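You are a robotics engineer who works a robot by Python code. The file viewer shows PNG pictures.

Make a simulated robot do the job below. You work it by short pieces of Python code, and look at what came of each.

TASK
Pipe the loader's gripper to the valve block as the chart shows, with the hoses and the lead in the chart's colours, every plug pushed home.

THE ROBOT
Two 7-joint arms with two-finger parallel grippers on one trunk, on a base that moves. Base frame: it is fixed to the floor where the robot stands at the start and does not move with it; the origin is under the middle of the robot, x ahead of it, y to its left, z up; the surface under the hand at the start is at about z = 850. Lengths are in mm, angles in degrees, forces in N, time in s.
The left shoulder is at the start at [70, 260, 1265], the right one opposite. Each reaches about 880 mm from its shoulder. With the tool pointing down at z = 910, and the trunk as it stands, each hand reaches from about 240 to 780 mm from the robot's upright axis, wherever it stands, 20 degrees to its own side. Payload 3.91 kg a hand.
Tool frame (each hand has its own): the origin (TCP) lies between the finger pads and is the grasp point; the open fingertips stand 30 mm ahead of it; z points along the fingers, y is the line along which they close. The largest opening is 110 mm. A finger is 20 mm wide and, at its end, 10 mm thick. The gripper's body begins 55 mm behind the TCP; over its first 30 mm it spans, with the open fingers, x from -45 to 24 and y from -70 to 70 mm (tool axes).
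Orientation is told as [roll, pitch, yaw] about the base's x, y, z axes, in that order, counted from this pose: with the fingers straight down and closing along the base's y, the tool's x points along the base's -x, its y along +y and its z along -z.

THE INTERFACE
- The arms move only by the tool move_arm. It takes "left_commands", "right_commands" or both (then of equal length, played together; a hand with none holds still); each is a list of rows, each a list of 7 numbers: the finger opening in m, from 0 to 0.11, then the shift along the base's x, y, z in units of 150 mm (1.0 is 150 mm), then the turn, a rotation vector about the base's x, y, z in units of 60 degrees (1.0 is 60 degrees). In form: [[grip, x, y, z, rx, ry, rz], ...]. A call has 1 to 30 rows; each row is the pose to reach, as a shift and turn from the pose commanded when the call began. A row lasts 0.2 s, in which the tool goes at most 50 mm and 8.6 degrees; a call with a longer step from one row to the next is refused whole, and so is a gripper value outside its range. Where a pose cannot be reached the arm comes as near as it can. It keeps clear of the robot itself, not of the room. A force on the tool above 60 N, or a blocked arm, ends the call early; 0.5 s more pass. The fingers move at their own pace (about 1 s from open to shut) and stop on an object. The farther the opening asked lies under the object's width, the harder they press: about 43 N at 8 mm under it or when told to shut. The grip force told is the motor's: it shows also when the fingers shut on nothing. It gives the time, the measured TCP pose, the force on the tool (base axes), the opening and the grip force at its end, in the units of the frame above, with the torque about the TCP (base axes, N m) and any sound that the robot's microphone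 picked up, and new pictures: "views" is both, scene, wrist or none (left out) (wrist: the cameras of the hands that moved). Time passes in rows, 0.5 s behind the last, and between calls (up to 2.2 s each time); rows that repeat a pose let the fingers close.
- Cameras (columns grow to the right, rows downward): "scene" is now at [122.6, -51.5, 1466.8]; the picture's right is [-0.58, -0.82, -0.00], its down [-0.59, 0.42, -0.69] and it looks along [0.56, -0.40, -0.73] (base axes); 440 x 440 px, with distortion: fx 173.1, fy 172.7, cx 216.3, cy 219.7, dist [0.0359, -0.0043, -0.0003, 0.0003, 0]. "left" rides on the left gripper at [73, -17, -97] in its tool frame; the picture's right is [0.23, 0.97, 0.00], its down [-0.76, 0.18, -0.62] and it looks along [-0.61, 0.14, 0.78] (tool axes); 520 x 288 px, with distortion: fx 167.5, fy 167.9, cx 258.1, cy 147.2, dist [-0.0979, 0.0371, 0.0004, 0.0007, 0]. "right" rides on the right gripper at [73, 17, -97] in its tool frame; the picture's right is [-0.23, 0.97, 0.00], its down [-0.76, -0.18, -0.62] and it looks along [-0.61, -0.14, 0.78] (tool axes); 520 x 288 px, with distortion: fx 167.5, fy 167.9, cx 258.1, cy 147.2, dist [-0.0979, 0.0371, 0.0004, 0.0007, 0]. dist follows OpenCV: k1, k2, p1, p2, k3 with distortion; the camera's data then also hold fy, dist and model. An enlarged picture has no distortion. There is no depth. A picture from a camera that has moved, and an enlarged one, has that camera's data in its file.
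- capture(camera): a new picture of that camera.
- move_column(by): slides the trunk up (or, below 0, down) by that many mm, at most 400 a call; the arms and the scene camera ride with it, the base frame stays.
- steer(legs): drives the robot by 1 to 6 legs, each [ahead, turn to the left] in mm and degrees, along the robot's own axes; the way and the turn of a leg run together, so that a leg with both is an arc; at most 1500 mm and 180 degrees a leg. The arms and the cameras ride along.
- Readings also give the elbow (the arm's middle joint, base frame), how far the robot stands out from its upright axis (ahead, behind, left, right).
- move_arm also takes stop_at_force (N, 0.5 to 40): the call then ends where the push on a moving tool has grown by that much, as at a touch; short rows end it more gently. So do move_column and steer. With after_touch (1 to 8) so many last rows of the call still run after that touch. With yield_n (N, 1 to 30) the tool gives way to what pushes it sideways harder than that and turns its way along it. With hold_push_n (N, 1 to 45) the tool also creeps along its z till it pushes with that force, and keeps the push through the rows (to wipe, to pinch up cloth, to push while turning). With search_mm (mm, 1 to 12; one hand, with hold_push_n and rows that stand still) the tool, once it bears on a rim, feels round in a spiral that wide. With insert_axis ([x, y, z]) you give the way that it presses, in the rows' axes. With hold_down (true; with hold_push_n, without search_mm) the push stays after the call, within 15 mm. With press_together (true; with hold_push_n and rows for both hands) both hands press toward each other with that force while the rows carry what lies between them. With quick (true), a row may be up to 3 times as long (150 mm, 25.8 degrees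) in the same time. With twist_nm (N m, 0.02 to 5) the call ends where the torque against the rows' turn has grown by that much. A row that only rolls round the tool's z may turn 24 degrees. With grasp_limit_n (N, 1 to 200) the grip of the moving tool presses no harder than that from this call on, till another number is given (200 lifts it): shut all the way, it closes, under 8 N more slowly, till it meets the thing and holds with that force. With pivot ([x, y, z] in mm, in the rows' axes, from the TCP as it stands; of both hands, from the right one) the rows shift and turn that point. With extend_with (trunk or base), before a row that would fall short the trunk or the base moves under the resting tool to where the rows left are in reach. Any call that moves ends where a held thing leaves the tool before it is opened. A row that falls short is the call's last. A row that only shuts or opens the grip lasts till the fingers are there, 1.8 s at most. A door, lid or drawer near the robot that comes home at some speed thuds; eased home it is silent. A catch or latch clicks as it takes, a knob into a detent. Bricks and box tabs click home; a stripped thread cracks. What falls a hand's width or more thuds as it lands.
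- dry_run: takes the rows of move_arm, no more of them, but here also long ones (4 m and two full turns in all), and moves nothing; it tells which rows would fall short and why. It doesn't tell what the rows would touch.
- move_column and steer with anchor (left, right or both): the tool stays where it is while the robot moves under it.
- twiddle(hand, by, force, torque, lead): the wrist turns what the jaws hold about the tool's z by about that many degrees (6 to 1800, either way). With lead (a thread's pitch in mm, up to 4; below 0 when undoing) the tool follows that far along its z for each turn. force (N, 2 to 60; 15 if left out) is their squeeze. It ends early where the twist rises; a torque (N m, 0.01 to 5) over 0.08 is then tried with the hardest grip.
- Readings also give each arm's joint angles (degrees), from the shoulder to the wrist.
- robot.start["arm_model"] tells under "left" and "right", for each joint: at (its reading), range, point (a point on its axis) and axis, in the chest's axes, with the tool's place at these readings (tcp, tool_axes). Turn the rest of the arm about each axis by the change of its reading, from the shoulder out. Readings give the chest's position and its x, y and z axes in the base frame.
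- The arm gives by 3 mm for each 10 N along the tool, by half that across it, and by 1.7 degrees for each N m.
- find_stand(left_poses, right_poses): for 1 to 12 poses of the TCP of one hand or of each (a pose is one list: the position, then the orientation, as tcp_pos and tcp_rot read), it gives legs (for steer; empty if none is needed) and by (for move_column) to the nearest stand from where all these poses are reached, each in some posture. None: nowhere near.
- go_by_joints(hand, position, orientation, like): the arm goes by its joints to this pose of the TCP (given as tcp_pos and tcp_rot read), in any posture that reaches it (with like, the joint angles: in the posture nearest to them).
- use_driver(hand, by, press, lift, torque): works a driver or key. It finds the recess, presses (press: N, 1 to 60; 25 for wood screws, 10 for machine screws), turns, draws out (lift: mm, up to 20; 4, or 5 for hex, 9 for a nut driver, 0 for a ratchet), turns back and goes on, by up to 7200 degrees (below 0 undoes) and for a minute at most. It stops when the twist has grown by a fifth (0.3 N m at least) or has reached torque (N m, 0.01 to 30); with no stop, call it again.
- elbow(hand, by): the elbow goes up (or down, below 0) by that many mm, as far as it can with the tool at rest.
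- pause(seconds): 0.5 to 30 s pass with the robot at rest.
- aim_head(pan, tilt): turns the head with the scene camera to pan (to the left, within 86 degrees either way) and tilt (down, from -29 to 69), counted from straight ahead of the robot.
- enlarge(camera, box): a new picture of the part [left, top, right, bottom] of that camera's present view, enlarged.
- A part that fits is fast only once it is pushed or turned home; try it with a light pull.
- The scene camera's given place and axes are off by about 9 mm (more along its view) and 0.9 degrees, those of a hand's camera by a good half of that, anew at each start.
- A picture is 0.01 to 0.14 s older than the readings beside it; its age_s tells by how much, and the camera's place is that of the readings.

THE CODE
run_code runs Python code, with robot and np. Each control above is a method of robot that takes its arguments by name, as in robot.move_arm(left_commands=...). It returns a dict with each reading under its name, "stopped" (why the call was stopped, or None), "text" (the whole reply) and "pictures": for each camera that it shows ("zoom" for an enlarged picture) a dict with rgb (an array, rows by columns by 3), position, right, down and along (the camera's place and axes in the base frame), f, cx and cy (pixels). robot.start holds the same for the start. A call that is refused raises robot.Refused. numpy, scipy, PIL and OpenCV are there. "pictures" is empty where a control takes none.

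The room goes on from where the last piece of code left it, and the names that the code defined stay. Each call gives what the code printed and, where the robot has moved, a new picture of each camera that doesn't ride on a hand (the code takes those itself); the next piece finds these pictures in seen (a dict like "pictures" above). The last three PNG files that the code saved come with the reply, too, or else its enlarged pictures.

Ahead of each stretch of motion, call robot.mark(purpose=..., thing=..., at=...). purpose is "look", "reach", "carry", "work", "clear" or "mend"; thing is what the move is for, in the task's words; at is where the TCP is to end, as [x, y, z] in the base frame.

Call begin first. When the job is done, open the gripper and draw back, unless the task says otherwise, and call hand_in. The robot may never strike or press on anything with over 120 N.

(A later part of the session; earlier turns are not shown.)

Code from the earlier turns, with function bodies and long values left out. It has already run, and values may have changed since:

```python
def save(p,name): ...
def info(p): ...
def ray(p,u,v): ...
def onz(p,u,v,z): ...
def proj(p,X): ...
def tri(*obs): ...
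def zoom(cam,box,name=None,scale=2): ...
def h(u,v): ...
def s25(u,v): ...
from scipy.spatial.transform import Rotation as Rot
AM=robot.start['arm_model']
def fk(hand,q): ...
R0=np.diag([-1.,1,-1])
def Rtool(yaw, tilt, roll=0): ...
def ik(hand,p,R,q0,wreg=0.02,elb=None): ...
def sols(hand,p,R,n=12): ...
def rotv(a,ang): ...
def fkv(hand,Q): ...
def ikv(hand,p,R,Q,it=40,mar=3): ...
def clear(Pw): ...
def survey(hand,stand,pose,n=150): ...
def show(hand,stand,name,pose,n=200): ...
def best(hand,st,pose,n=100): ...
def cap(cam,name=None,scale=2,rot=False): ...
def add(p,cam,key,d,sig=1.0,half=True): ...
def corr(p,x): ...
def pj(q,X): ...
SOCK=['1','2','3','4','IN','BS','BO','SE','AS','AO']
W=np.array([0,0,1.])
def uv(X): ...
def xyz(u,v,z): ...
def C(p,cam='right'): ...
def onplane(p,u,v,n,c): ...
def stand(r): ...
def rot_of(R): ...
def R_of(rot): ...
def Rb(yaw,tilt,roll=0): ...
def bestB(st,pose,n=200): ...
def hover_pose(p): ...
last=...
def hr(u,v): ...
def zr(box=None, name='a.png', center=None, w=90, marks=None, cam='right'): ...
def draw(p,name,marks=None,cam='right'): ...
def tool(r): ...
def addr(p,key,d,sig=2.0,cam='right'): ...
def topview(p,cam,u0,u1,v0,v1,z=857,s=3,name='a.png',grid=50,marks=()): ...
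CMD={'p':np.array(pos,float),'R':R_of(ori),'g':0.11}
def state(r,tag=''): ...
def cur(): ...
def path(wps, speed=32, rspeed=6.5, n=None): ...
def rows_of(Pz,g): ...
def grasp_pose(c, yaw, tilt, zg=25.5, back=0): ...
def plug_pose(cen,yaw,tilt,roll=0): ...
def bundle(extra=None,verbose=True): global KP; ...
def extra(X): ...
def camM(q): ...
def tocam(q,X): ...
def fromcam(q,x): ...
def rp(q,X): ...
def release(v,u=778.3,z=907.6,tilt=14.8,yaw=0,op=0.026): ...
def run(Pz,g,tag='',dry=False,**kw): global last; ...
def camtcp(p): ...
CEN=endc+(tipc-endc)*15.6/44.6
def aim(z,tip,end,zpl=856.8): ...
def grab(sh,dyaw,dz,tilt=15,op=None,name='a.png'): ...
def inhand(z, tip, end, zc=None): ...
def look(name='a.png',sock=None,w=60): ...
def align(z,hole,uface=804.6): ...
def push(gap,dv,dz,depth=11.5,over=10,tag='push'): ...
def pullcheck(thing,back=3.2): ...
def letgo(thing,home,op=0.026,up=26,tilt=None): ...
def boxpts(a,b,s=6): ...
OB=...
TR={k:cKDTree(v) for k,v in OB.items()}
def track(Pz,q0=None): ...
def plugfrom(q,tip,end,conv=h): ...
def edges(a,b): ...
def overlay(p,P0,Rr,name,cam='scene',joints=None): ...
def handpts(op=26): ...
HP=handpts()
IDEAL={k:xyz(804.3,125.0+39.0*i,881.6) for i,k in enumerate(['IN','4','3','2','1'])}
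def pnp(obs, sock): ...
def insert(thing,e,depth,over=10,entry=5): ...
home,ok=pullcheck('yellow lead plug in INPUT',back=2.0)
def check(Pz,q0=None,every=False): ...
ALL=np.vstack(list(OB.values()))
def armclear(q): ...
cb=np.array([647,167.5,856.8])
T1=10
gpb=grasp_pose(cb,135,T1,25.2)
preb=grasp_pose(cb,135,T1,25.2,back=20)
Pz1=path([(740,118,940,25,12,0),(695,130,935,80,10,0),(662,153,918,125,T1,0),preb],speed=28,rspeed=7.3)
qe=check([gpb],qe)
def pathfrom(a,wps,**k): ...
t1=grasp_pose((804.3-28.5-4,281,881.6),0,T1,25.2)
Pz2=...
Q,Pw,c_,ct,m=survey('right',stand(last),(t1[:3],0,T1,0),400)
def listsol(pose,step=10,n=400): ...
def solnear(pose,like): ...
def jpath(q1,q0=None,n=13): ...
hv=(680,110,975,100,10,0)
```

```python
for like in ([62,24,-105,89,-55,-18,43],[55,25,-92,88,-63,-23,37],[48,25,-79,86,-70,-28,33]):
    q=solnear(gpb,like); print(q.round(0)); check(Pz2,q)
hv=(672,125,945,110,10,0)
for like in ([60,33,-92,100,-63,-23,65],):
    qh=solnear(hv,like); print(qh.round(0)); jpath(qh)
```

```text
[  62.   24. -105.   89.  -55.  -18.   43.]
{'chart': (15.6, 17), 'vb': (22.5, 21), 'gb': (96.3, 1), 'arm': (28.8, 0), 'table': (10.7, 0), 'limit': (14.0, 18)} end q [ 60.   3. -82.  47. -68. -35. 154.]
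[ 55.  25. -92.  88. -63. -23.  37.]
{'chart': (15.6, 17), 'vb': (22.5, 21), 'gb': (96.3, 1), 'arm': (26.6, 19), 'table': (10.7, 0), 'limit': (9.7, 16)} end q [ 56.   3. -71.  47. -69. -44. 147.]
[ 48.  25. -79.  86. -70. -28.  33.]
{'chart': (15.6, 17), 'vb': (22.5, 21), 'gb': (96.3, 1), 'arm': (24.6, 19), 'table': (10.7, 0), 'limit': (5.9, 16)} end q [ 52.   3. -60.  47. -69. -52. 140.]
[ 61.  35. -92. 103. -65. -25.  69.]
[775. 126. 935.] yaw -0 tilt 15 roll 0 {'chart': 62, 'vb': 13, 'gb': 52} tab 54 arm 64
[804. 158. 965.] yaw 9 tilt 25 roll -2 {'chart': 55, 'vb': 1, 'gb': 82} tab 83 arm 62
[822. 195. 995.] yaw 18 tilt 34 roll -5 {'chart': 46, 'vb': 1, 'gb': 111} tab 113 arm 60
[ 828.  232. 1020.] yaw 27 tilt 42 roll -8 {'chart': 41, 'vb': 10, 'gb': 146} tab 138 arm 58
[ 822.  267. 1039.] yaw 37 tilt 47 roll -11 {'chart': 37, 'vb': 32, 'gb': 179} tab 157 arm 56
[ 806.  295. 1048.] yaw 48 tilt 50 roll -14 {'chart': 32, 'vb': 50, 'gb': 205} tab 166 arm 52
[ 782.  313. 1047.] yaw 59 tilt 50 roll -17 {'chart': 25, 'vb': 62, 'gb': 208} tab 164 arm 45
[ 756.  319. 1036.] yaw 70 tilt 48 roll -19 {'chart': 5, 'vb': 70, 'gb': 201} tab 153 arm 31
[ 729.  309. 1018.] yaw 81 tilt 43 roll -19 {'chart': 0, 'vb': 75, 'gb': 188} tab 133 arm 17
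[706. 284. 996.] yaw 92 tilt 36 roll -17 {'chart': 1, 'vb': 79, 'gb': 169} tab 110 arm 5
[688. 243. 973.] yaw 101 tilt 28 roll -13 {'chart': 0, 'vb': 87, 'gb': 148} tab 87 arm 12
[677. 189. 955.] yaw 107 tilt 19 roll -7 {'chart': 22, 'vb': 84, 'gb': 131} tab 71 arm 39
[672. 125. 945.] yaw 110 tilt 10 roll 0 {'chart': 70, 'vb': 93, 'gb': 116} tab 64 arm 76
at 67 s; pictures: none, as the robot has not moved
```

```python
lift=(672,150,918,120,T1,0)
ql_=check(pathfrom(gpb,[lift],n=4),qe)
mid=(750,195,925,8,8,0)
for like in ([25,3,-20,82,-45,-92,85],[22,0,-18,84,-30,-95,70]):
    qm=solnear(mid,like); print(qm.round(0)); jpath(qm,ql_,n=9)
    Pz3=pathfrom(np.array(mid,float),[(760,255,911,3,T1,0),t1],speed=22); check(Pz3,qm)
```

```text
{'chart': (31.0, 0), 'vb': (71.1, 3), 'gb': (95.6, 1), 'arm': (33.9, 0), 'table': (6.4, 0), 'limit': (10.2, 3)} end q [   5.   -9.   -2.   99.    5. -105.  -93.]
[ 20.  -4.  -3.  82. -51. -97.  75.]
[672. 150. 918.] yaw 120 tilt 10 roll 0 {'chart': 52, 'vb': 71, 'gb': 100} tab 37 arm 51
[685. 157. 918.] yaw 106 tilt 7 roll 1 {'chart': 44, 'vb': 61, 'gb': 115} tab 37 arm 45
[696. 163. 919.] yaw 92 tilt 5 roll 1 {'chart': 39, 'vb': 56, 'gb': 116} tab 37 arm 40
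[708. 170. 919.] yaw 78 tilt 4 roll 1 {'chart': 28, 'vb': 47, 'gb': 110} tab 38 arm 37
[718. 176. 920.] yaw 64 tilt 3 roll -1 {'chart': 33, 'vb': 40, 'gb': 108} tab 39 arm 36
[727. 182. 921.] yaw 50 tilt 4 roll -2 {'chart': 34, 'vb': 37, 'gb': 109} tab 40 arm 35
[736. 187. 922.] yaw 36 tilt 5 roll -2 {'chart': 37, 'vb': 41, 'gb': 113} tab 41 arm 36
[743. 191. 924.] yaw 22 tilt 7 roll -1 {'chart': 30, 'vb': 39, 'gb': 117} tab 42 arm 37
[750. 195. 925.] yaw 8 tilt 8 roll -0 {'chart': 9, 'vb': 38, 'gb': 114} tab 44 arm 38
{'chart': (9.8, 0), 'vb': (22.5, 6), 'gb': (120.0, 0), 'arm': (34.1, 2), 'table': (25.1, 6), 'limit': (18.7, 0)} end q [ 33.  -3. -25.  60. -36. -84.  87.]
[ 18.  -3.  -8.  84. -34. -97.  62.]
[672. 150. 918.] yaw 120 tilt 10 roll 0 {'chart': 52, 'vb': 71, 'gb': 100} tab 37 arm 51
[683. 156. 918.] yaw 106 tilt 8 roll 1 {'chart': 44, 'vb': 62, 'gb': 116} tab 37 arm 45
[694. 163. 919.] yaw 92 tilt 6 roll 1 {'chart': 38, 'vb': 57, 'gb': 116} tab 38 arm 41
[705. 169. 920.] yaw 78 tilt 5 roll 1 {'chart': 28, 'vb': 49, 'gb': 110} tab 39 arm 38
[715. 175. 921.] yaw 64 tilt 4 roll -0 {'chart': 31, 'vb': 43, 'gb': 108} tab 40 arm 36
[725. 181. 922.] yaw 50 tilt 4 roll -1 {'chart': 33, 'vb': 40, 'gb': 109} tab 41 arm 35
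[734. 186. 923.] yaw 36 tilt 5 roll -1 {'chart': 37, 'vb': 43, 'gb': 113} tab 42 arm 36
[742. 191. 924.] yaw 22 tilt 7 roll -1 {'chart': 31, 'vb': 40, 'gb': 116} tab 43 arm 37
[750. 195. 925.] yaw 8 tilt 8 roll -0 {'chart': 9, 'vb': 38, 'gb': 114} tab 44 arm 40
{'chart': (9.8, 0), 'vb': (22.5, 6), 'gb': (120.0, 0), 'arm': (18.6, 6), 'table': (25.1, 6), 'limit': (18.9, 0)} end q [ 31.  -4. -25.  63. -23. -86.  75.]
at 67 s; pictures: none, as the robot has not moved
```

```python
def insert(thing,e,depth,over=10,entry=5):
    a=cur(); gap=e[0]
    robot.mark(purpose='work',thing='push '+thing+' home',at=xyz(*(a[:3]+[gap+depth,e[1],e[2]])).tolist())
    ds=np.linspace(0.5,gap+entry,max(4,int((gap+entry)/1.8)+1))
    r=run([a+np.array([d,e[1],e[2],0,0,0]) for d in ds],0,'enter',stop_at_force=6)
    F=uv(r['right_wrist_force'])
    if r['stopped'] or F[0]<-4: return False
    b=cur(); tot=depth-entry+over
    r=run([b+np.array([d,0,0,0,0,0]) for d in np.linspace(2,tot,int(tot/2.2)+1)],0,'push',stop_at_force=30)
    return 'snap' in r['text'] or 'click' in r['text']
r=run(Pz1,0.028,dry=True)
if 'every row' in r['text']:
    robot.mark(purpose='reach',thing='blue hose, left plug',at=xyz(*gpb[:3]).tolist())
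    r=run(Pz1,0.028,'pre')
    p7=cap('right','b.png',rot=True)
    z28=zr(center=xyz(*cb)+[0,0,8],w=110,name='a.png',marks=[xyz(*cb)])
```

```text
every row is in reach
pre t 71.3 stopped None | uvz [651.9 162.2 899.3] yaw 134.9 tilt 10.0 roll 0.0 | F [-0.3  0.6  0.8] M [-0.02 -0.01  0.02] | open 28.1 grip 0.2 | q [4, -9, -6, 96, 5, -103, -106] elb [ 411.8  -26.1 1056.3] chest z 1425.6
   > right joints allow a turn about the tool's z of: [80.0, 0.0]
at 71 s; pictures: scene, b.png, a.png
```

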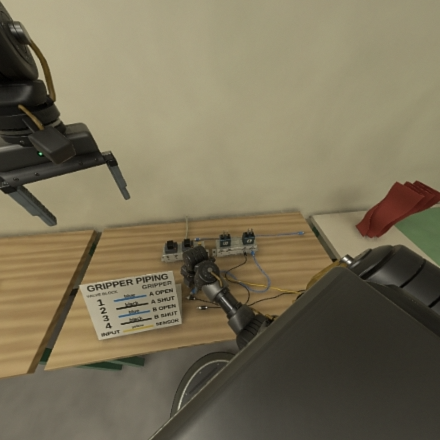

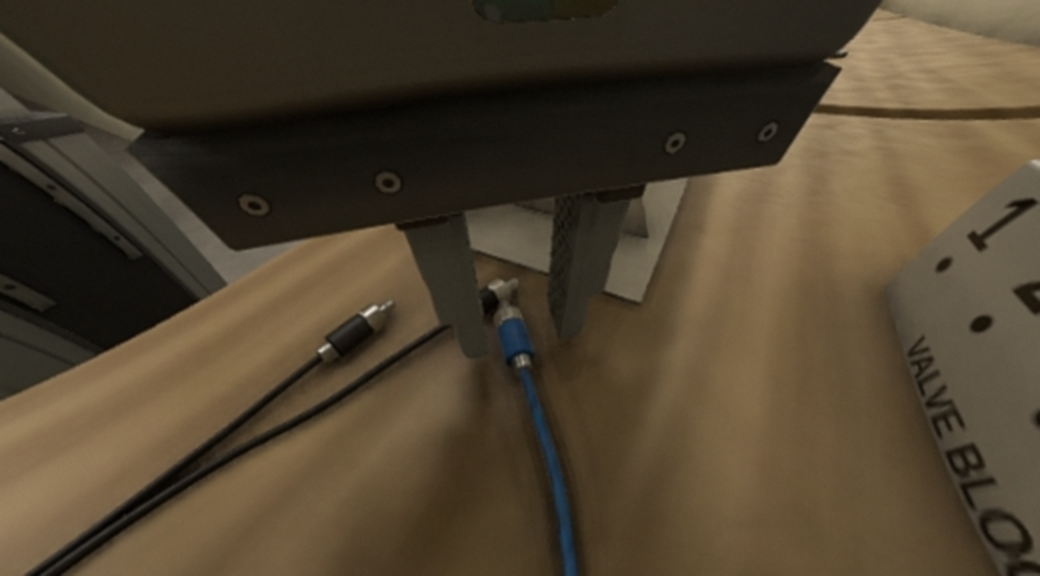

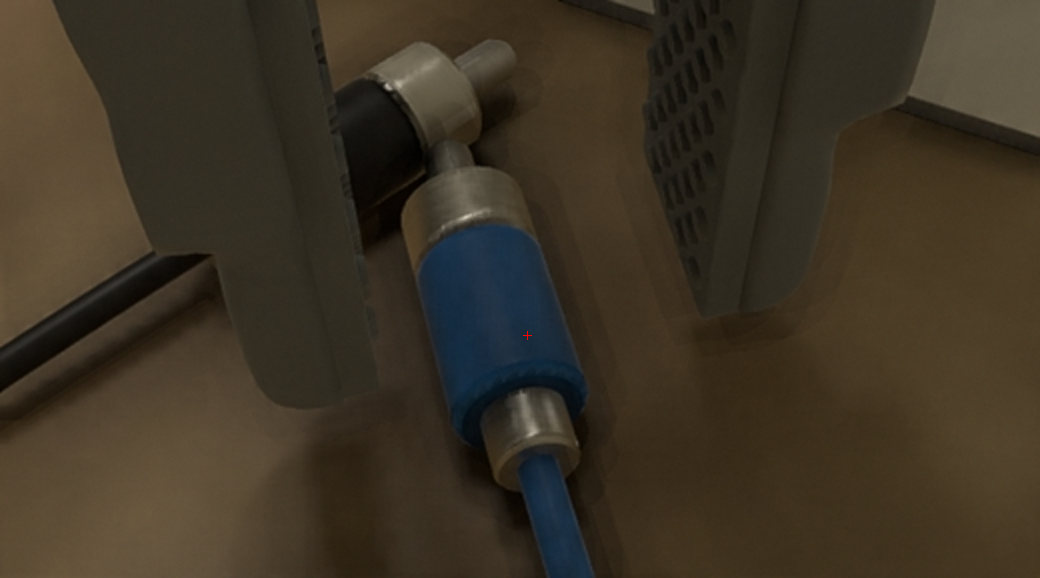

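```python
sh,dy=aim(z28,(447,145),(537,460))
zm=(camtcp(z28)[2]+uv(last['right_tcp_pos'])[2])/2; print(zm)
z29=grab(sh,dy*0.6,881.6-zm,tilt=10)
```

```text
plug [644.3 166.7 856.8] len 42.4 yaw 135.4 dyaw 1.1 shift [ -2.8  -0.6 -14.3] | cmd [652.6 161.9 901.3 135.   10.    0. ] cam [651.3 162.4 898.4] read [651.9 162.2 899.3]
898.8499999999999
down t 73.0 stopped None | uvz [648.6 161.6 882.3] yaw 135.4 tilt 10.0 roll -0.1 | F [ 0.3 -0.4 -0.3] M [-0.01  0.03 -0.02] | open 28.1 grip 0.0 | q [4, -9, -5, 94, 5, -101, -106] elb [ 407.9  -29.1 1056.1] chest z 1425.6
   > right joints allow a turn about the tool's z of: [90.0, 0.0]
shut t 74.1 stopped None | uvz [648.8 161.6 882.1] yaw 135.4 tilt 10.0 roll -0.1 | F [ 0.4 -0.7 -0.4] M [0.01 0.   0.04] | open 11.8 grip 42.8 | q [4, -9, -5, 94, 5, -100, -106] elb [ 407.9  -29.1 1056.1] chest z 1425.6
   > right joints allow a turn about the tool's z of: [90.0, 0.0]
cam [649.  162.  882.2] cmd [649.8 161.3 884.1 135.7  10.    0. ]
at 74 s; pictures: scene, a.png
```

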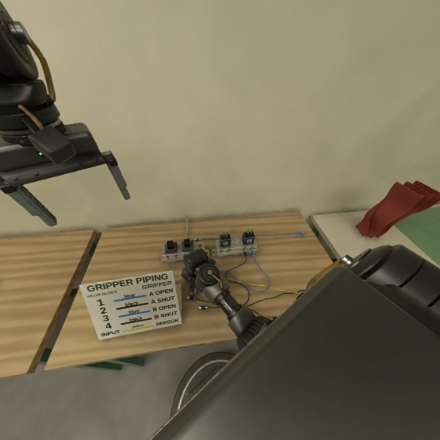

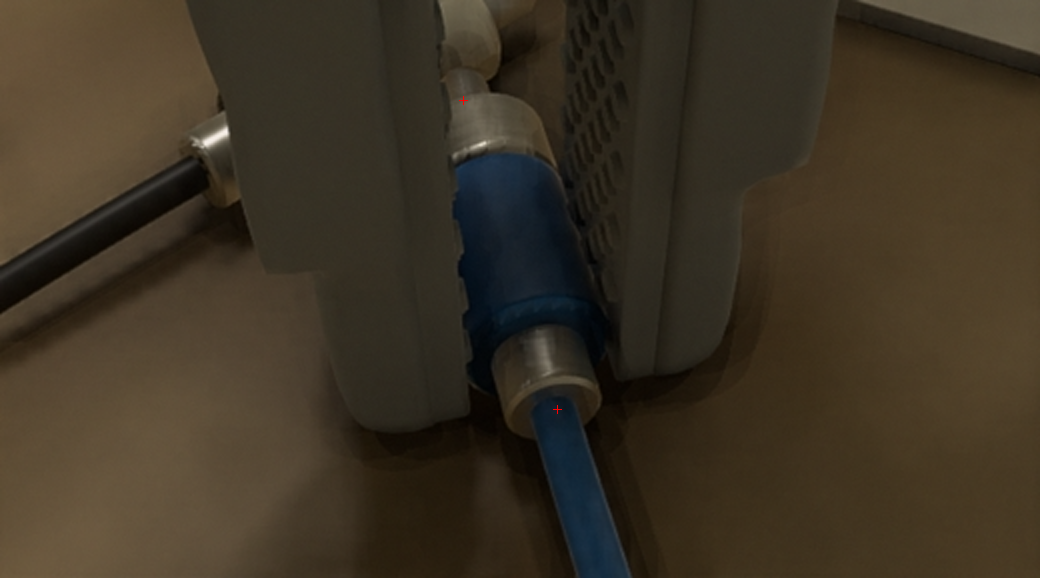

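```python
def inhand(z,tip,end,zc=0):
    q=C(z); up=camM(q).T@W; c0=up@CEN+zc; out=[]
    for px in(tip,end):
        o,d=ray(q,*hr(*px)); dc=camM(q).T@d; out.append(dc*c0/(up@dc))
    f=(out[0]-out[1])/np.linalg.norm(out[0]-out[1]); cen=out[1]+f*15.6
    print('centre fwd %.1f lat %.1f len %.1f'%((cen-CEN)@f,(cen-CEN)@np.cross(up,f),np.linalg.norm(out[0]-out[1])))
    return out
TIP,END=inhand(z29,(461,74),(553,408),0.4)
def pre_target(sock,tilt,gap=4):
    # TCP pose (as read) that puts the held tip gap mm before the hole
    q=C(cap('right')); P0,Rr=tool(last); P0=xyz(*(camtcp(cap('right'))))
    t=Rr.T@(fromcam(q,TIP)-P0)
    return np.array([*(uv(IDEAL[sock])-[gap,0,0]-Rtool(0,tilt)@t),0,tilt,0])
t1=pre_target('1',10); print(t1)
lift=(670,152,918,122,10,0); mid=(757,186,917,14,7,0)
Pl=path([(654,159,898,133,10,0),lift],n=5); ql_=check(Pl)
qm=solnear(mid,[20,-3,-6,82,-48,-96,70]); print(qm.round(0)); jpath(qm,ql_,n=9)
Pz3=pathfrom(np.array(mid,float),[(762,230,913,6,8,0),(762,268,908,1,10,0),t1],speed=22); check(Pz3,qm,every=True);
```

```text
centre fwd 0.9 lat 0.1 len 44.4
[763.93178326 281.80349693 908.27078121   0.          10.           0.        ]
{'chart': (33.9, 0), 'vb': (73.1, 4), 'gb': (95.7, 1), 'arm': (34.7, 0), 'table': (11.4, 0), 'limit': (9.6, 3)} end q [   5.   -8.   -5.   99.   10. -105.  -98.]
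[ 20.  -3.  -1.  80. -50. -96.  66.]
[670. 152. 918.] yaw 122 tilt 10 roll 0 {'chart': 49, 'vb': 73, 'gb': 99} tab 37 arm 49
[684. 156. 917.] yaw 109 tilt 7 roll 1 {'chart': 45, 'vb': 60, 'gb': 111} tab 35 arm 45
[698. 161. 916.] yaw 95 tilt 5 roll 1 {'chart': 42, 'vb': 53, 'gb': 115} tab 35 arm 43
[711. 165. 916.] yaw 81 tilt 3 roll 0 {'chart': 36, 'vb': 42, 'gb': 106} tab 35 arm 42
[722. 170. 915.] yaw 68 tilt 3 roll -1 {'chart': 40, 'vb': 34, 'gb': 101} tab 35 arm 42
[733. 175. 915.] yaw 54 tilt 4 roll -2 {'chart': 45, 'vb': 31, 'gb': 98} tab 34 arm 44
[742. 179. 916.] yaw 41 tilt 5 roll -2 {'chart': 47, 'vb': 33, 'gb': 99} tab 34 arm 46
[750. 183. 916.] yaw 27 tilt 6 roll -1 {'chart': 50, 'vb': 28, 'gb': 103} tab 35 arm 48
[757. 186. 917.] yaw 14 tilt 7 roll 0 {'chart': 30, 'vb': 26, 'gb': 104} tab 36 arm 50
0 [758. 193. 916.  13.   7.   0.] {'chart': 24, 'vb': 25, 'gb': 109, 'table': 35, 'arm': 49, 'limit': 20} [ 21.  -3.  -3.  79. -49. -95.  68.]
1 [760. 207. 915.  10.   7.   0.] {'chart': 22, 'vb': 24, 'gb': 120, 'table': 34, 'arm': 47, 'limit': 21} [ 23.  -2.  -7.  77. -46. -94.  71.]
2 [762. 225. 914.   7.   8.   0.] {'chart': 23, 'vb': 24, 'gb': 134, 'table': 32, 'arm': 45, 'limit': 21} [ 25.  -2. -12.  73. -42. -92.  75.]
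3 [762. 243. 911.   4.   9.   0.] {'chart': 24, 'vb': 27, 'gb': 150, 'table': 30, 'arm': 40, 'limit': 21} [ 27.  -2. -16.  70. -39. -90.  78.]
4 [762. 261. 908.   2.  10.   0.] {'chart': 18, 'vb': 27, 'gb': 165, 'table': 27, 'arm': 35, 'limit': 21} [ 29.  -2. -21.  67. -35. -88.  82.]
5 [763. 275. 908.   0.  10.   0.] {'chart': 16, 'vb': 27, 'gb': 178, 'table': 27, 'arm': 28, 'limit': 20} [ 31.  -3. -24.  64. -33. -86.  83.]
6 [764. 282. 908.   0.  10.   0.] {'chart': 19, 'vb': 26, 'gb': 185, 'table': 27, 'arm': 27, 'limit': 20} [ 32.  -3. -25.  62. -32. -86.  83.]
{'chart': (16.2, 5), 'vb': (24.0, 2), 'gb': (109.0, 0), 'arm': (26.5, 6), 'table': (26.8, 5), 'limit': (19.8, 6)} end q [ 32.  -3. -25.  62. -32. -86.  83.]
at 74 s; pictures: none, as the robot has not moved
```

```python
t1[2]-=0.8; t1[1]=281.0
qm=solnear(mid,[22,0,-8,80,-60,-95,78]); print(qm.round(0)); jpath(qm,ql_,n=5)
robot.mark(purpose='carry',thing='blue hose plug to socket 1',at=xyz(*t1[:3]).tolist())
r=run(Pl,0,'lift')
def gbj(pose,like,tag='joints'):
    global last
    pos=xyz(*pose[:3]); R=Rb(*pose[3:])
    r=robot.go_by_joints(hand='right',position=pos.tolist(),orientation=rot_of(R).tolist(),like=list(map(float,like))); last=r
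    CMD['p']=pos; CMD['R']=R; state(r,tag); return r
r=gbj(mid,qm)
cap('right','b.png',rot=True); zoom('scene',[160,225,290,325],'c.png');
```

```text
[ 22.  -4.   1.  78. -61. -96.  75.]
[670. 152. 918.] yaw 122 tilt 10 roll 0 {'chart': 49, 'vb': 73, 'gb': 99} tab 37 arm 49
[700. 161. 916.] yaw 95 tilt 4 roll 1 {'chart': 43, 'vb': 51, 'gb': 115} tab 34 arm 42
[725. 171. 915.] yaw 68 tilt 3 roll -1 {'chart': 42, 'vb': 33, 'gb': 101} tab 34 arm 42
[744. 180. 915.] yaw 41 tilt 5 roll -2 {'chart': 47, 'vb': 32, 'gb': 100} tab 34 arm 45
[757. 186. 917.] yaw 14 tilt 7 roll -0 {'chart': 30, 'vb': 26, 'gb': 104} tab 36 arm 46
lift t 75.5 stopped None | uvz [669.3 154.5 917.3] yaw 121.9 tilt 10.0 roll 0.0 | F [-0.4  0.3 -0.9] M [ 0.   -0.01  0.01] | open 11.7 grip 43.2 | q [5, -8, -5, 99, 9, -105, -98] elb [ 419.2  -30.  1055.8] chest z 1425.6
   > right joints allow a turn about the tool's z of: [60.0, -20.0]
Traceback (most recent call last):
  File "code59", line 11, in <module>
    r=gbj(mid,qm)
  File "code59", line 9, in gbj
    r=robot.go_by_joints(hand='right',position=pos.tolist(),orientation=rot_of(R).tolist(),like=list(map(float,like))); last=r
Refused: it found no way there; nothing moved
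at 76 s; pictures: scene
```

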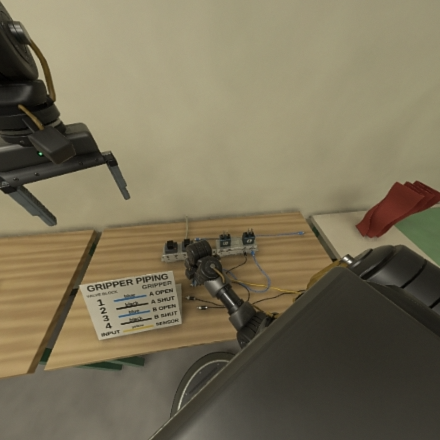

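```python
def selfmotion(pose,q,sgn=1,n=14,step=8):
    st=stand(last); Rh=Rot.from_euler('z',st[2],degrees=True).as_matrix(); o=np.array([st[0],st[1],st[3]])
    q=solnear(pose,q); prev=None; out=[]
    for i in range(n):
        a,b,P,A=fkv('right',q[None]); J=np.concatenate([np.cross(A[0],a[0]-P[0]),300*A[0]],1).T
        nv=np.linalg.svd(J)[2][-1]
        nv=nv*np.sign(nv[4])*sgn if prev is None else nv*np.sign(nv@prev); prev=nv
        out.append((q.copy(),(P[0,3]@Rh.T+o)))
        try: q=solnear(pose,q+nv*step*1.5)
        except Exception: break
    return out
qn=np.array(last['right_joint angles'])
for pose in [cur(),(700,150,920,90,8,0),(730,150,920,55,7,0)]:
    q=track(pathfrom(cur(),[pose],n=8))[-1][0] if pose is not None else qn
    print(np.round(pose))
    for q_,e_ in selfmotion(np.array(pose,float),q,+1,3)[::-1]+selfmotion(np.array(pose,float),q,-1,10)[1:]: print('  ',q_.round(0),e_.round(1),round(armclear(q_)))
```

```text
[670. 152. 918. 122.  10.   0.]
   [   7.   -4.  -13.   98.   28. -106. -108.] [ 439.   -43.7 1054.6] 49
   [   6.   -6.   -9.   99.   19. -106. -103.] [ 429.4  -36.2 1054.9] 49
   [   5.   -8.   -4.   99.    9. -105.  -98.] [ 421.3  -27.6 1055.8] 49
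   [   5.  -10.   -0.   99.   -1. -105.  -92.] [ 415.   -18.1 1057.5] 49
   [   5.  -12.    4.   99.  -10. -105.  -87.] [ 410.5   -7.8 1059.9] 49
   [   6.  -14.    9.   99.  -20. -106.  -82.] [ 407.8    3.2 1062.9] 49
   [   7.  -16.   13.   98.  -29. -106.  -77.] [ 407.    14.8 1066.6] 49
   [   8.  -18.   18.   98.  -39. -107.  -72.] [ 407.9   27.  1071.1] 49
[700 150 920  90   8   0]
   [  10.   -1.  -18.   96.   40. -103.  -82.] [ 465.2  -51.9 1057.7] 52
   [   9.   -2.  -14.   97.   30. -102.  -77.] [ 455.4  -47.8 1056.5] 57
   [   8.   -4.  -10.   98.   20. -102.  -71.] [ 446.9  -42.8 1055.9] 57
   [   7.   -5.   -6.   98.   11. -101.  -65.] [ 439.9  -36.8 1056. ] 57
   [   7.   -7.   -3.   98.    1. -101.  -60.] [ 434.4  -29.8 1056.7] 57
   [   7.   -9.    1.   98.   -9. -101.  -54.] [ 430.6  -21.9 1058. ] 57
   [   7.  -10.    5.   98.  -18. -101.  -49.] [ 428.3  -13.3 1059.9] 57
   [   8.  -12.   10.   97.  -28. -102.  -43.] [ 427.7   -4.  1062.3] 57
   [   9.  -14.   14.   96.  -38. -102.  -37.] [ 428.7    5.9 1065.4] 56
   [  10.  -15.   18.   95.  -47. -103.  -32.] [ 431.2   16.3 1069.1] 55
   [  12.  -17.   22.   94.  -56. -104.  -26.] [ 435.    27.3 1073.6] 55
   [  14.  -18.   27.   93.  -66. -106.  -21.] [ 440.    38.8 1078.9] 55
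[730 150 920  55   7   0]
   [  15.    2.  -24.   91.   53. -100.  -55.] [ 498.4  -50.8 1066.3] 40
   [  13.    1.  -21.   92.   43. -100.  -49.] [ 489.3  -51.1 1063.6] 47
   [ 12.   0. -18.  93.  34. -99. -43.] [ 481.1  -50.4 1061.6] 54
   [ 11.  -1. -14.  94.  24. -99. -36.] [ 474.   -48.6 1060.1] 60
   [ 10.  -2. -11.  94.  15. -98. -30.] [ 468.1  -45.8 1059.3] 61
   [ 10.  -3.  -7.  95.   5. -98. -24.] [ 463.4  -41.9 1059. ] 63
   [ 10.  -4.  -4.  95.  -5. -98. -18.] [ 460.1  -37.1 1059.2] 64
   [ 10.  -5.  -0.  94. -14. -98. -12.] [ 458.2  -31.3 1060. ] 64
   [ 10.  -7.   3.  94. -24. -99.  -6.] [ 457.7  -24.9 1061.4] 63
   [ 11.  -8.   7.  93. -33. -99.   0.] [ 458.8  -17.8 1063.2] 62
   [  12.   -9.   10.   92.  -43. -100.    7.] [ 461.2  -10.1 1065.7] 60
   [  13.  -10.   13.   91.  -52. -100.   13.] [ 464.9   -2.  1068.7] 59
at 76 s; pictures: none, as the robot has not moved
```

```python
def raise_to(pose,q,q5):
    out=selfmotion(np.array(pose,float),q,-1,40,step=2)
    i=int(np.argmin([abs(o[0][4]-q5) for o in out])); mono=out[1][1][2]-out[0][1][2]
    print(' raise: q5 %.0f -> %.0f, elbow +%.1f, first slope %.2f'%(out[0][0][4],out[i][0][4],out[i][1][2]-out[0][1][2],mono),out[i][0].round(0)); return out[i][0]
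a0=cur()
qa=raise_to(a0,qn,-42)
for m2 in [(745,170,917,30,7,0),(757,186,917,14,7,0)]:
    Pa=pathfrom(a0,[(712,156,921,78,6,0),m2],speed=24,rspeed=7.3); qb=check(Pa,qa)
    qc=raise_to(m2,qb,-62)
    Pb=pathfrom(np.array(m2,float),[(761,225,913,7,8,0),(762,268,908,1,10,0),t1],speed=22); check(Pb,qc)
```

```text
raise: q5 9 -> -41, elbow +16.5, first slope 0.36 [   8.  -19.   19.   97.  -41. -107.  -71.]
{'chart': (41.5, 7), 'vb': (33.6, 14), 'gb': (89.1, 10), 'arm': (48.8, 0), 'table': (36.0, 14), 'limit': (4.7, 0)} end q [ 14.  -2. -10.  89.  -5. -96.  13.]
 raise: q5 -5 -> -62, elbow +11.7, first slope 0.08 [ 18.  -6.   7.  83. -62. -98.  54.]
{'chart': (16.2, 7), 'vb': (24.7, 3), 'gb': (96.0, 0), 'arm': (27.8, 8), 'table': (26.2, 8), 'limit': (17.7, 0)} end q [ 32.  -3. -25.  62. -33. -85.  84.]
{'chart': (29.5, 16), 'vb': (26.2, 16), 'gb': (89.8, 9), 'arm': (43.5, 16), 'table': (36.0, 16), 'limit': (4.7, 0)} end q [ 17.  -1. -15.  85.   3. -96.  27.]
 raise: q5 3 -> -62, elbow +14.1, first slope -0.04 [ 22.  -4.   1.  78. -62. -96.  76.]
{'chart': (16.2, 5), 'vb': (24.7, 1), 'gb': (108.9, 0), 'arm': (36.9, 6), 'table': (26.2, 6), 'limit': (20.0, 0)} end q [ 33.  -2. -25.  60. -41. -84.  92.]
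at 76 s; pictures: none, as the robot has not moved
```

```python
def elbow(by):
    global last
    r=robot.elbow(hand='right',by=by); last=r; state(r,'elbow'); return r
r=elbow(15)
m2=(741,168,918,38,7,0)
Pa=path([(710,156,921,80,6,0),m2],speed=24,rspeed=7.3); qb=check(Pa)
if r['right_joint angles'][4]<-20:
    r=run(Pa,0,'carry'); raise_to(cur(),np.array(r['right_joint angles']),-68)
    cap('right','b.png',rot=True); zoom('scene',[160,225,290,325],'c.png');
```

```text
elbow t 77.3 stopped None | uvz [669.5 154.2 916.9] yaw 122.0 tilt 10.0 roll 0.0 | F [ 0.8  0.5 -1. ] M [0.02 0.02 0.01] | open 11.7 grip 42.6 | q [15, 5, -36, 92, 76, -112, -133] elb [ 505.5  -63.5 1063.8] chest z 1425.6
{'chart': (41.1, 7), 'vb': (36.2, 13), 'gb': (89.4, 10), 'arm': (-4.6, 13), 'table': (37.0, 13), 'limit': (2.0, 4)} end q [  22.    1.  -34.   80.   82. -101.  -59.]
at 77 s; pictures: scene
```

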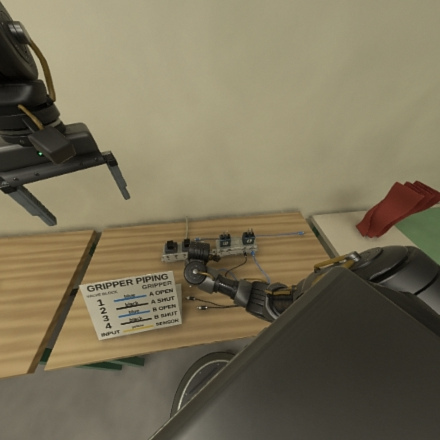

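```python
qn=np.array(last['right_joint angles']); print(armclear(qn)); print(last['text'])
for m3 in [(757,186,917,14,7,0),(725,130,935,20,8,0)]:
    qm=solnear(m3,[22,0,-8,80,-60,-95,78]); print(qm.round(0)); jpath(qm,n=7)
for pose in [(735,130,925,15,10,0),(735,130,925,15,18,0),(745,170,920,15,10,-8),(745,170,920,15,10,8)]:
    print(pose); q=solnear(pose,[17,5,-30,88,60,-96,-10])
    for q_,e_ in selfmotion(np.array(pose,float),q,-1,22,step=10)[::2]: print('  ',q_.round(0),e_.round(1),round(armclear(q_)))
```

```text
30.009028393518477
time_s: 77.3
left_tcp_pos: [674.2, 96.3, 1440.2]
left_tcp_rot: [0.0, 0.0, 9.7]
left_wrist_force: [0.0, 0.2, -0.1]
left_moment: [0.02, -0.02, -0.01]
left_opening: 110.3
left_gripper_force: 0.1
left_joint angles: [147.5, -3.5, -122.1, 93.0, -49.0, 55.4, -169.4]
left_elbow: [467.8, 275.5, 1732.2]
right_tcp_pos: [684.0, -64.2, 916.9]
right_tcp_rot: [0.0, -10.0, 103.7]
right_wrist_force: [0.9, 0.2, -1.0]
right_moment: [0.02, 0.01, 0.01]
right_opening: 11.7
right_gripper_force: 42.6
right_joint angles: [15.1, 5.4, -35.8, 92.1, 75.5, -112.4, -132.8]
right_elbow: [459.9, -219.3, 1063.8]
trunk travel left (down, up): [-936.0, 4.0]
robot x, y, heading: [226.3, 19.5, 9.5]
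stands out: [506.0, 284.0, 324.0, 348.0]
chest position: [224.4, 19.8, 1425.6]
chest axes: [[0.9858, 0.1678, -0.0004], [-0.1678, 0.9858, 0.0002], [0.0005, -0.0001, 1.0]]
head pan, tilt: [-35.2, 46.6]
[ 22.  -4.   1.  78. -61. -96.  75.]
[669. 154. 916.] yaw 122 tilt 10 roll -0 {'chart': 47, 'vb': 73, 'gb': 99} tab 34 arm 30
[702. 153. 920.] yaw 103 tilt 3 roll 3 {'chart': 47, 'vb': 48, 'gb': 106} tab 38 arm 33
[729. 156. 923.] yaw 84 tilt -2 roll 1 {'chart': 47, 'vb': 28, 'gb': 102} tab 42 arm 40
[750. 162. 924.] yaw 66 tilt -3 roll -4 {'chart': 60, 'vb': 10, 'gb': 92} tab 42 arm 52
[762. 170. 923.] yaw 48 tilt -0 roll -6 {'chart': 61, 'vb': 15, 'gb': 91} tab 40 arm 59
[765. 179. 920.] yaw 31 tilt 4 roll -5 {'chart': 56, 'vb': 17, 'gb': 98} tab 37 arm 59
[757. 186. 917.] yaw 14 tilt 7 roll 0 {'chart': 30, 'vb': 26, 'gb': 104} tab 36 arm 46
[  14.  -13.   21.   95.  -71. -106.   58.]
[669. 154. 916.] yaw 122 tilt 10 roll -0 {'chart': 47, 'vb': 73, 'gb': 99} tab 34 arm 30
[692. 160. 930.] yaw 106 tilt 7 roll 4 {'chart': 40, 'vb': 56, 'gb': 111} tab 48 arm 32
[711. 161. 940.] yaw 89 tilt 3 roll 5 {'chart': 41, 'vb': 46, 'gb': 111} tab 58 arm 43
[726. 158. 946.] yaw 71 tilt 1 roll 3 {'chart': 37, 'vb': 36, 'gb': 95} tab 65 arm 60
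[733. 151. 947.] yaw 54 tilt 1 roll -0 {'chart': 47, 'vb': 47, 'gb': 85} tab 67 arm 65
[734. 142. 944.] yaw 37 tilt 4 roll -2 {'chart': 50, 'vb': 48, 'gb': 83} tab 62 arm 66
[725. 130. 935.] yaw 20 tilt 8 roll -0 {'chart': 53, 'vb': 59, 'gb': 75} tab 54 arm 66
(735, 130, 925, 15, 10, 0)
   [  15.    9.  -34.   94.   59. -100.  -12.] [ 516.8  -85.4 1068.3] 55
   [ 11.   7. -25.  97.  35. -98.   3.] [ 493.2  -87.1 1060.8] 65
   [  9.   4. -16.  98.  11. -97.  18.] [ 475.7  -81.6 1056.6] 68
   [  8.   1.  -7.  98. -13. -97.  33.] [ 465.7  -68.8 1055.6] 65
   [  9.  -3.   2.  97. -37. -98.  48.] [ 464.1  -49.7 1057.7] 61
   [  12.   -6.   10.   94.  -61. -100.   63.] [ 470.2  -25.6 1063.6] 60
   [  16.  -10.   18.   90.  -81. -103.   76.] [ 479.1    0.5 1072.6] 65
   [  16.  -10.   18.   90.  -81. -103.   76.] [ 479.1    0.5 1072.6] 65
   [  16.  -10.   18.   90.  -81. -103.   76.] [ 479.1    0.5 1072.6] 65
   [  16.  -10.   18.   90.  -81. -103.   76.] [ 479.1    0.5 1072.6] 65
   [  16.  -10.   18.   90.  -81. -103.   76.] [ 479.1    0.5 1072.6] 65
(735, 130, 925, 15, 18, 0)
   [ 12.   9. -35.  98.  60. -91. -12.] [ 498.5  -95.9 1061.9] 58
   [  9.   9. -29. 100.  37. -90.   6.] [ 485.3 -108.6 1058.1] 63
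   [  7.   9. -23. 102.  13. -90.  23.] [ 475.4 -113.3 1055.7] 60
   [  6.   7. -16. 102. -10. -90.  40.] [ 471.  -110.  1054.7] 55
   [  7.   6. -10. 101. -34. -90.  57.] [ 473.8 -100.1 1055.3] 56
   [ 10.   4.  -4.  98. -57. -91.  75.] [ 484.2  -85.9 1058.4] 64
   [ 13.   3.  -1.  95. -80. -91.  93.] [ 500.9  -69.4 1064.4] 64
   [ 13.   3.  -1.  95. -81. -91.  94.] [ 501.9  -68.5 1064.8] 64
   [ 13.   3.  -1.  95. -81. -91.  94.] [ 501.9  -68.5 1064.8] 64
   [ 13.   3.  -1.  95. -81. -91.  94.] [ 501.9  -68.5 1064.8] 64
   [ 13.   3.  -1.  95. -81. -91.  94.] [ 501.9  -68.5 1064.8] 64
(745, 170, 920, 15, 10, -8)
   [  24.    7.  -46.   83.   59. -101.   -4.] [ 554.6  -50.4 1088.1] 4
   [ 20.   7. -39.  87.  35. -99.  13.] [ 539.9  -61.7 1079.7] 18
   [ 18.   6. -31.  88.  12. -99.  29.] [ 527.6  -64.4 1074.3] 25
   [ 17.   4. -22.  88. -12. -99.  45.] [ 519.8  -58.3 1072.1] 28
   [ 17.   2. -15.  87. -36. -99.  61.] [ 518.2  -44.6 1073.7] 25
   [  20.   -1.   -7.   83.  -59. -101.   78.] [ 523.2  -25.4 1079.6] 18
   [  23.   -4.   -1.   77.  -81. -104.   94.] [ 532.3   -2.7 1089.4] 20
   [  23.   -4.   -1.   77.  -81. -104.   94.] [ 532.3   -2.7 1089.4] 20
   [  23.   -4.   -1.   77.  -81. -104.   94.] [ 532.3   -2.7 1089.4] 20
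   [  23.   -4.   -1.   77.  -81. -104.   94.] [ 532.3   -2.7 1089.4] 20
   [  23.   -4.   -1.   77.  -81. -104.   94.] [ 532.3   -2.7 1089.4] 20
(745, 170, 920, 15, 10, 8)
   [ 14.  -4. -17.  89.  54. -92. -23.] [ 480.8  -16.4 1068.3] 20
   [ 12.  -4. -12.  92.  31. -92.  -5.] [ 468.1  -26.1 1063. ] 43
   [ 10.  -5.  -6.  93.   7. -92.  13.] [ 460.6  -28.6 1060.9] 58
   [ 11.  -6.   0.  93. -16. -92.  30.] [ 460.7  -25.5 1061.7] 61
   [ 12.  -7.   6.  91. -40. -92.  48.] [ 469.6  -19.1 1065. ] 59
   [ 15.  -7.  11.  87. -62. -92.  66.] [ 487.1  -12.5 1071. ] 55
   [ 19.  -6.  12.  83. -81. -92.  84.] [ 509.4   -9.9 1078.5] 58
   [ 19.  -6.  12.  83. -81. -92.  84.] [ 509.4   -9.9 1078.5] 58
   [ 19.  -6.  12.  83. -81. -92.  84.] [ 509.4   -9.9 1078.5] 58
   [ 19.  -6.  12.  83. -81. -92.  84.] [ 509.4   -9.9 1078.5] 58
   [ 19.  -6.  12.  83. -81. -92.  84.] [ 509.4   -9.9 1078.5] 58
at 77 s; pictures: none, as the robot has not moved
```

```python
qq=C(cap('right')); P0=xyz(*camtcp(cap('right'))); Rr=tool(last)[1]
TIPT=Rr.T@(fromcam(qq,TIP)-P0); print(TIPT)
def pre_target(sock,tilt,roll=0,gap=4):
    return np.array([*(uv(IDEAL[sock])-[gap,0,0.8]-Rtool(0,tilt,roll)@TIPT),0,tilt,roll])
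for roll in (15,25,35):
    t=pre_target('1',10,roll); th_=pre_target('1',10,roll,gap=-14); print('roll',roll,t.round(1))
    for x in (t,th_):
        X=HP@Rtool(*x[3:]).T+x[:3]; print('  ',{k:round(tr.query(X)[0].min()) for k,tr in TR.items()},round(X[:,2].min()-850))
    q=solnear(t,[25,-10,-15,65,55,-75,0])
    for q_,e_ in selfmotion(t,q,+1,5,step=10)[::-2]+selfmotion(t,q,-1,14,step=10)[2::2]: print('    ',q_.round(0),e_.round(1),round(armclear(q_)))
```

```text
[-31.43062062  -1.09060022  32.44646073]
roll 15 [763.7 275.2 906.7   0.   10.   15. ]
   {'chart': 21, 'vb': 26, 'gb': 162} 21
   {'chart': 37, 'vb': 8, 'gb': 159} 21
     [ 22. -19.  -4.  71.  41. -74.  -3.] [ 473.8   79.4 1105.8] -14
     [ 20. -14.  -9.  74.  22. -78.  18.] [ 482.    47.6 1091.4] -20
     [ 20.  -9. -11.  75.   2. -79.  40.] [ 494.9   24.1 1085.2] -1
     [ 21.  -5. -12.  74. -19. -78.  61.] [ 515.2    6.8 1085.8] 24
     [ 24.  -1. -15.  72. -38. -75.  83.] [ 545.2   -7.4 1093.7] 36
     [ 30.   4. -25.  69. -52. -68. 104.] [ 584.9  -20.6 1111.4] 32
     [ 37.  10. -41.  67. -58. -57. 124.] [ 628.2  -30.9 1139.7] 25
roll 25 [763.7 270.8 905.3   0.   10.   25. ]
   {'chart': 28, 'vb': 19, 'gb': 143} 17
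   {'chart': 43, 'vb': 8, 'gb': 140} 17
Traceback (most recent call last):
  File "code64", line 10, in <module>
    q=solnear(t,[25,-10,-15,65,55,-75,0])
  File "code53", line 7, in solnear
    Q,P=ikv('right',Rh.T@(np.array(pose[:3])-o),Rh.T@Rtool(*pose[3:]),np.array(like,float)[None],it=40); return Q[0]
                                                                                                                ~^^^
IndexError: index 0 is out of bounds for axis 0 with size 0
at 78 s; pictures: none, as the robot has not moved
```

```python
m3=(722,135,940,20,13,0)
qm=solnear(m3,[11,-2,3,96,-62,-97,66]); print(qm.round(0)); jpath(qm,n=7)
Pb=pathfrom(np.array(m3,float),[(752,185,922,12,9,3),(761,228,912,5,8,5),(762,262,907,1,10,6),pre_target('1',10,6)],speed=22); check(Pb,qm)
try:
    r=gbj(m3,qm)
    cap('right','b.png',rot=True); zoom('scene',[160,225,290,325],'c.png');
except robot.Refused as e: print(e)
```

```text
[  10.   -8.   11.  100.  -63. -100.   59.]
[669. 154. 916.] yaw 122 tilt 10 roll -0 {'chart': 47, 'vb': 73, 'gb': 99} tab 34 arm 30
[689. 157. 927.] yaw 105 tilt 6 roll 3 {'chart': 41, 'vb': 59, 'gb': 114} tab 45 arm 35
[707. 158. 935.] yaw 89 tilt 3 roll 2 {'chart': 42, 'vb': 52, 'gb': 111} tab 54 arm 44
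[720. 156. 942.] yaw 71 tilt 2 roll -1 {'chart': 33, 'vb': 43, 'gb': 97} tab 61 arm 51
[728. 153. 945.] yaw 54 tilt 4 roll -3 {'chart': 38, 'vb': 50, 'gb': 91} tab 63 arm 54
[729. 146. 944.] yaw 37 tilt 9 roll -3 {'chart': 43, 'vb': 50, 'gb': 91} tab 62 arm 55
[722. 135. 940.] yaw 20 tilt 13 roll 0 {'chart': 46, 'vb': 60, 'gb': 84} tab 59 arm 60
{'chart': (17.3, 9), 'vb': (24.7, 5), 'gb': (83.3, 0), 'arm': (35.8, 8), 'table': (23.5, 8), 'limit': (14.9, 0)} end q [ 29.  -2. -21.  66. -36. -81.  86.]
joints t 81.8 stopped None | uvz [722.5 136.1 939.5] yaw 20.1 tilt 13.1 roll 0.2 | F [-0.2  0.   0.7] M [ 0.06  0.01 -0.03] | open 11.8 grip 42.7 | q [9, -7, 9, 100, -59, -100, 58] elb [ 454.1  -26.7 1060.7] chest z 1425.5
at 82 s; pictures: scene, b.png, c.png
```

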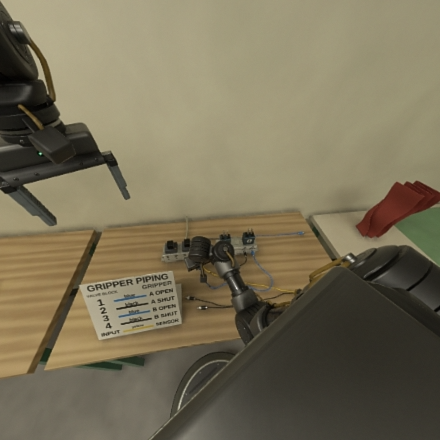

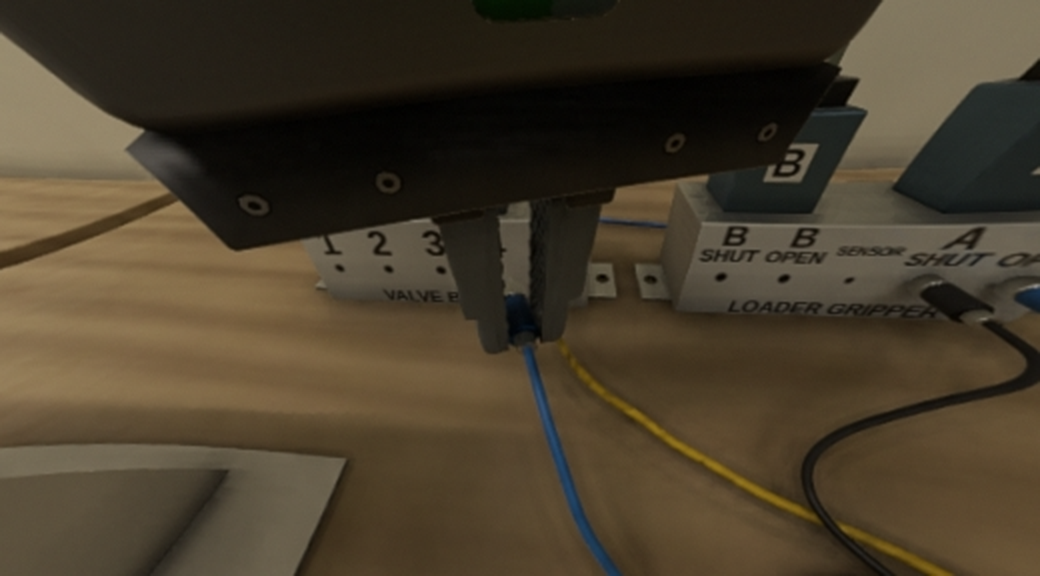

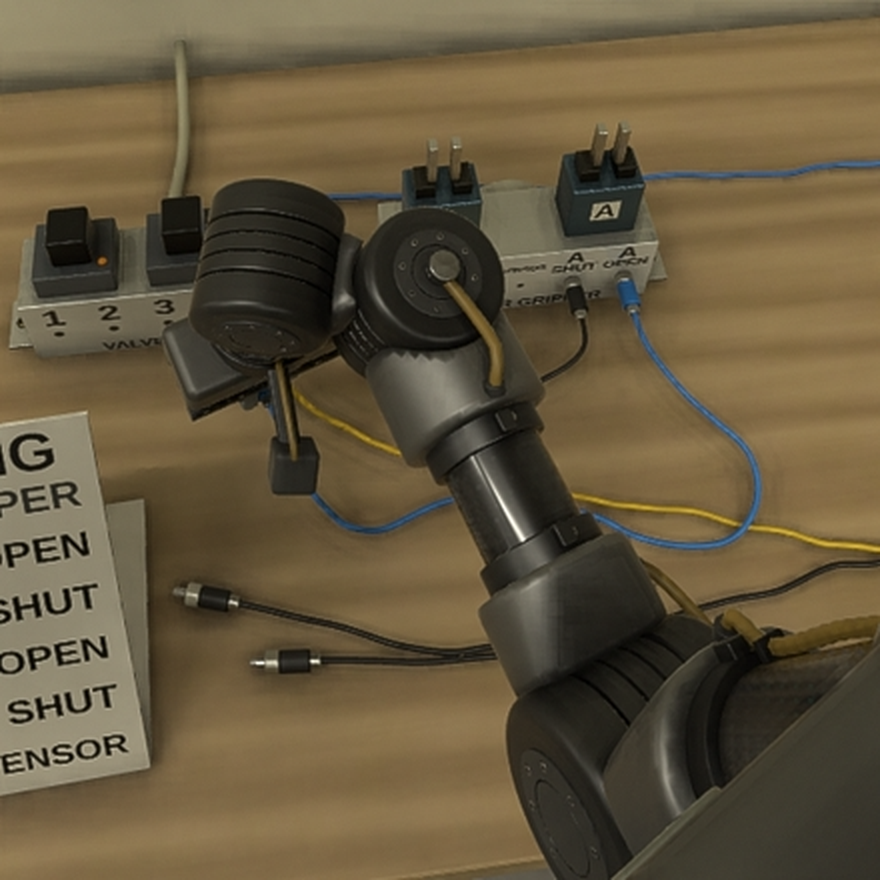

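```python
t1=pre_target('1',10,5)
Pb=path([(752,183,922,12,9,3),(762,228,912,5,8,5),(762,264,907.5,1,10,5),t1],speed=22); check(Pb)
r=run(Pb,0,dry=True)
if 'every row' in r['text']:
    r=run(Pb,0,'carry'); print('arm clearance',armclear(r['right_joint angles']))
    z30=look(sock='1'); cap('right','b.png',rot=True)
    z31=zr([560,200,800,335],name='c.png',marks=[IDEAL[k] for k in SOCK])
```

```text
{'chart': (16.9, 8), 'vb': (23.4, 5), 'gb': (83.1, 0), 'arm': (32.2, 9), 'table': (24.1, 9), 'limit': (15.4, 0)} end q [ 29.  -2. -22.  66. -34. -82.  83.]
every row is in reach
carry t 84.5 stopped None | uvz [763.8 280.9 908. ] yaw 0.1 tilt 10.0 roll 4.9 | F [ 0.  -0.1 -0.3] M [-0.03 -0.01  0.05] | open 11.8 grip 43.6 | q [29, -3, -22, 66, -31, -83, 81] elb [ 559.9   15.6 1109.7] chest z 1425.5
   > right joints allow a turn about the tool's z of: [130.0, -360.0]
arm clearance 29.320658782102427
cam tcp [763.4 281.  906.6] tip [799.7 282.  879.9] cmd [763.7 279.8 907.3  -0.   10.    5. ]
at 84 s; pictures: scene, a.png, b.png, c.png
```

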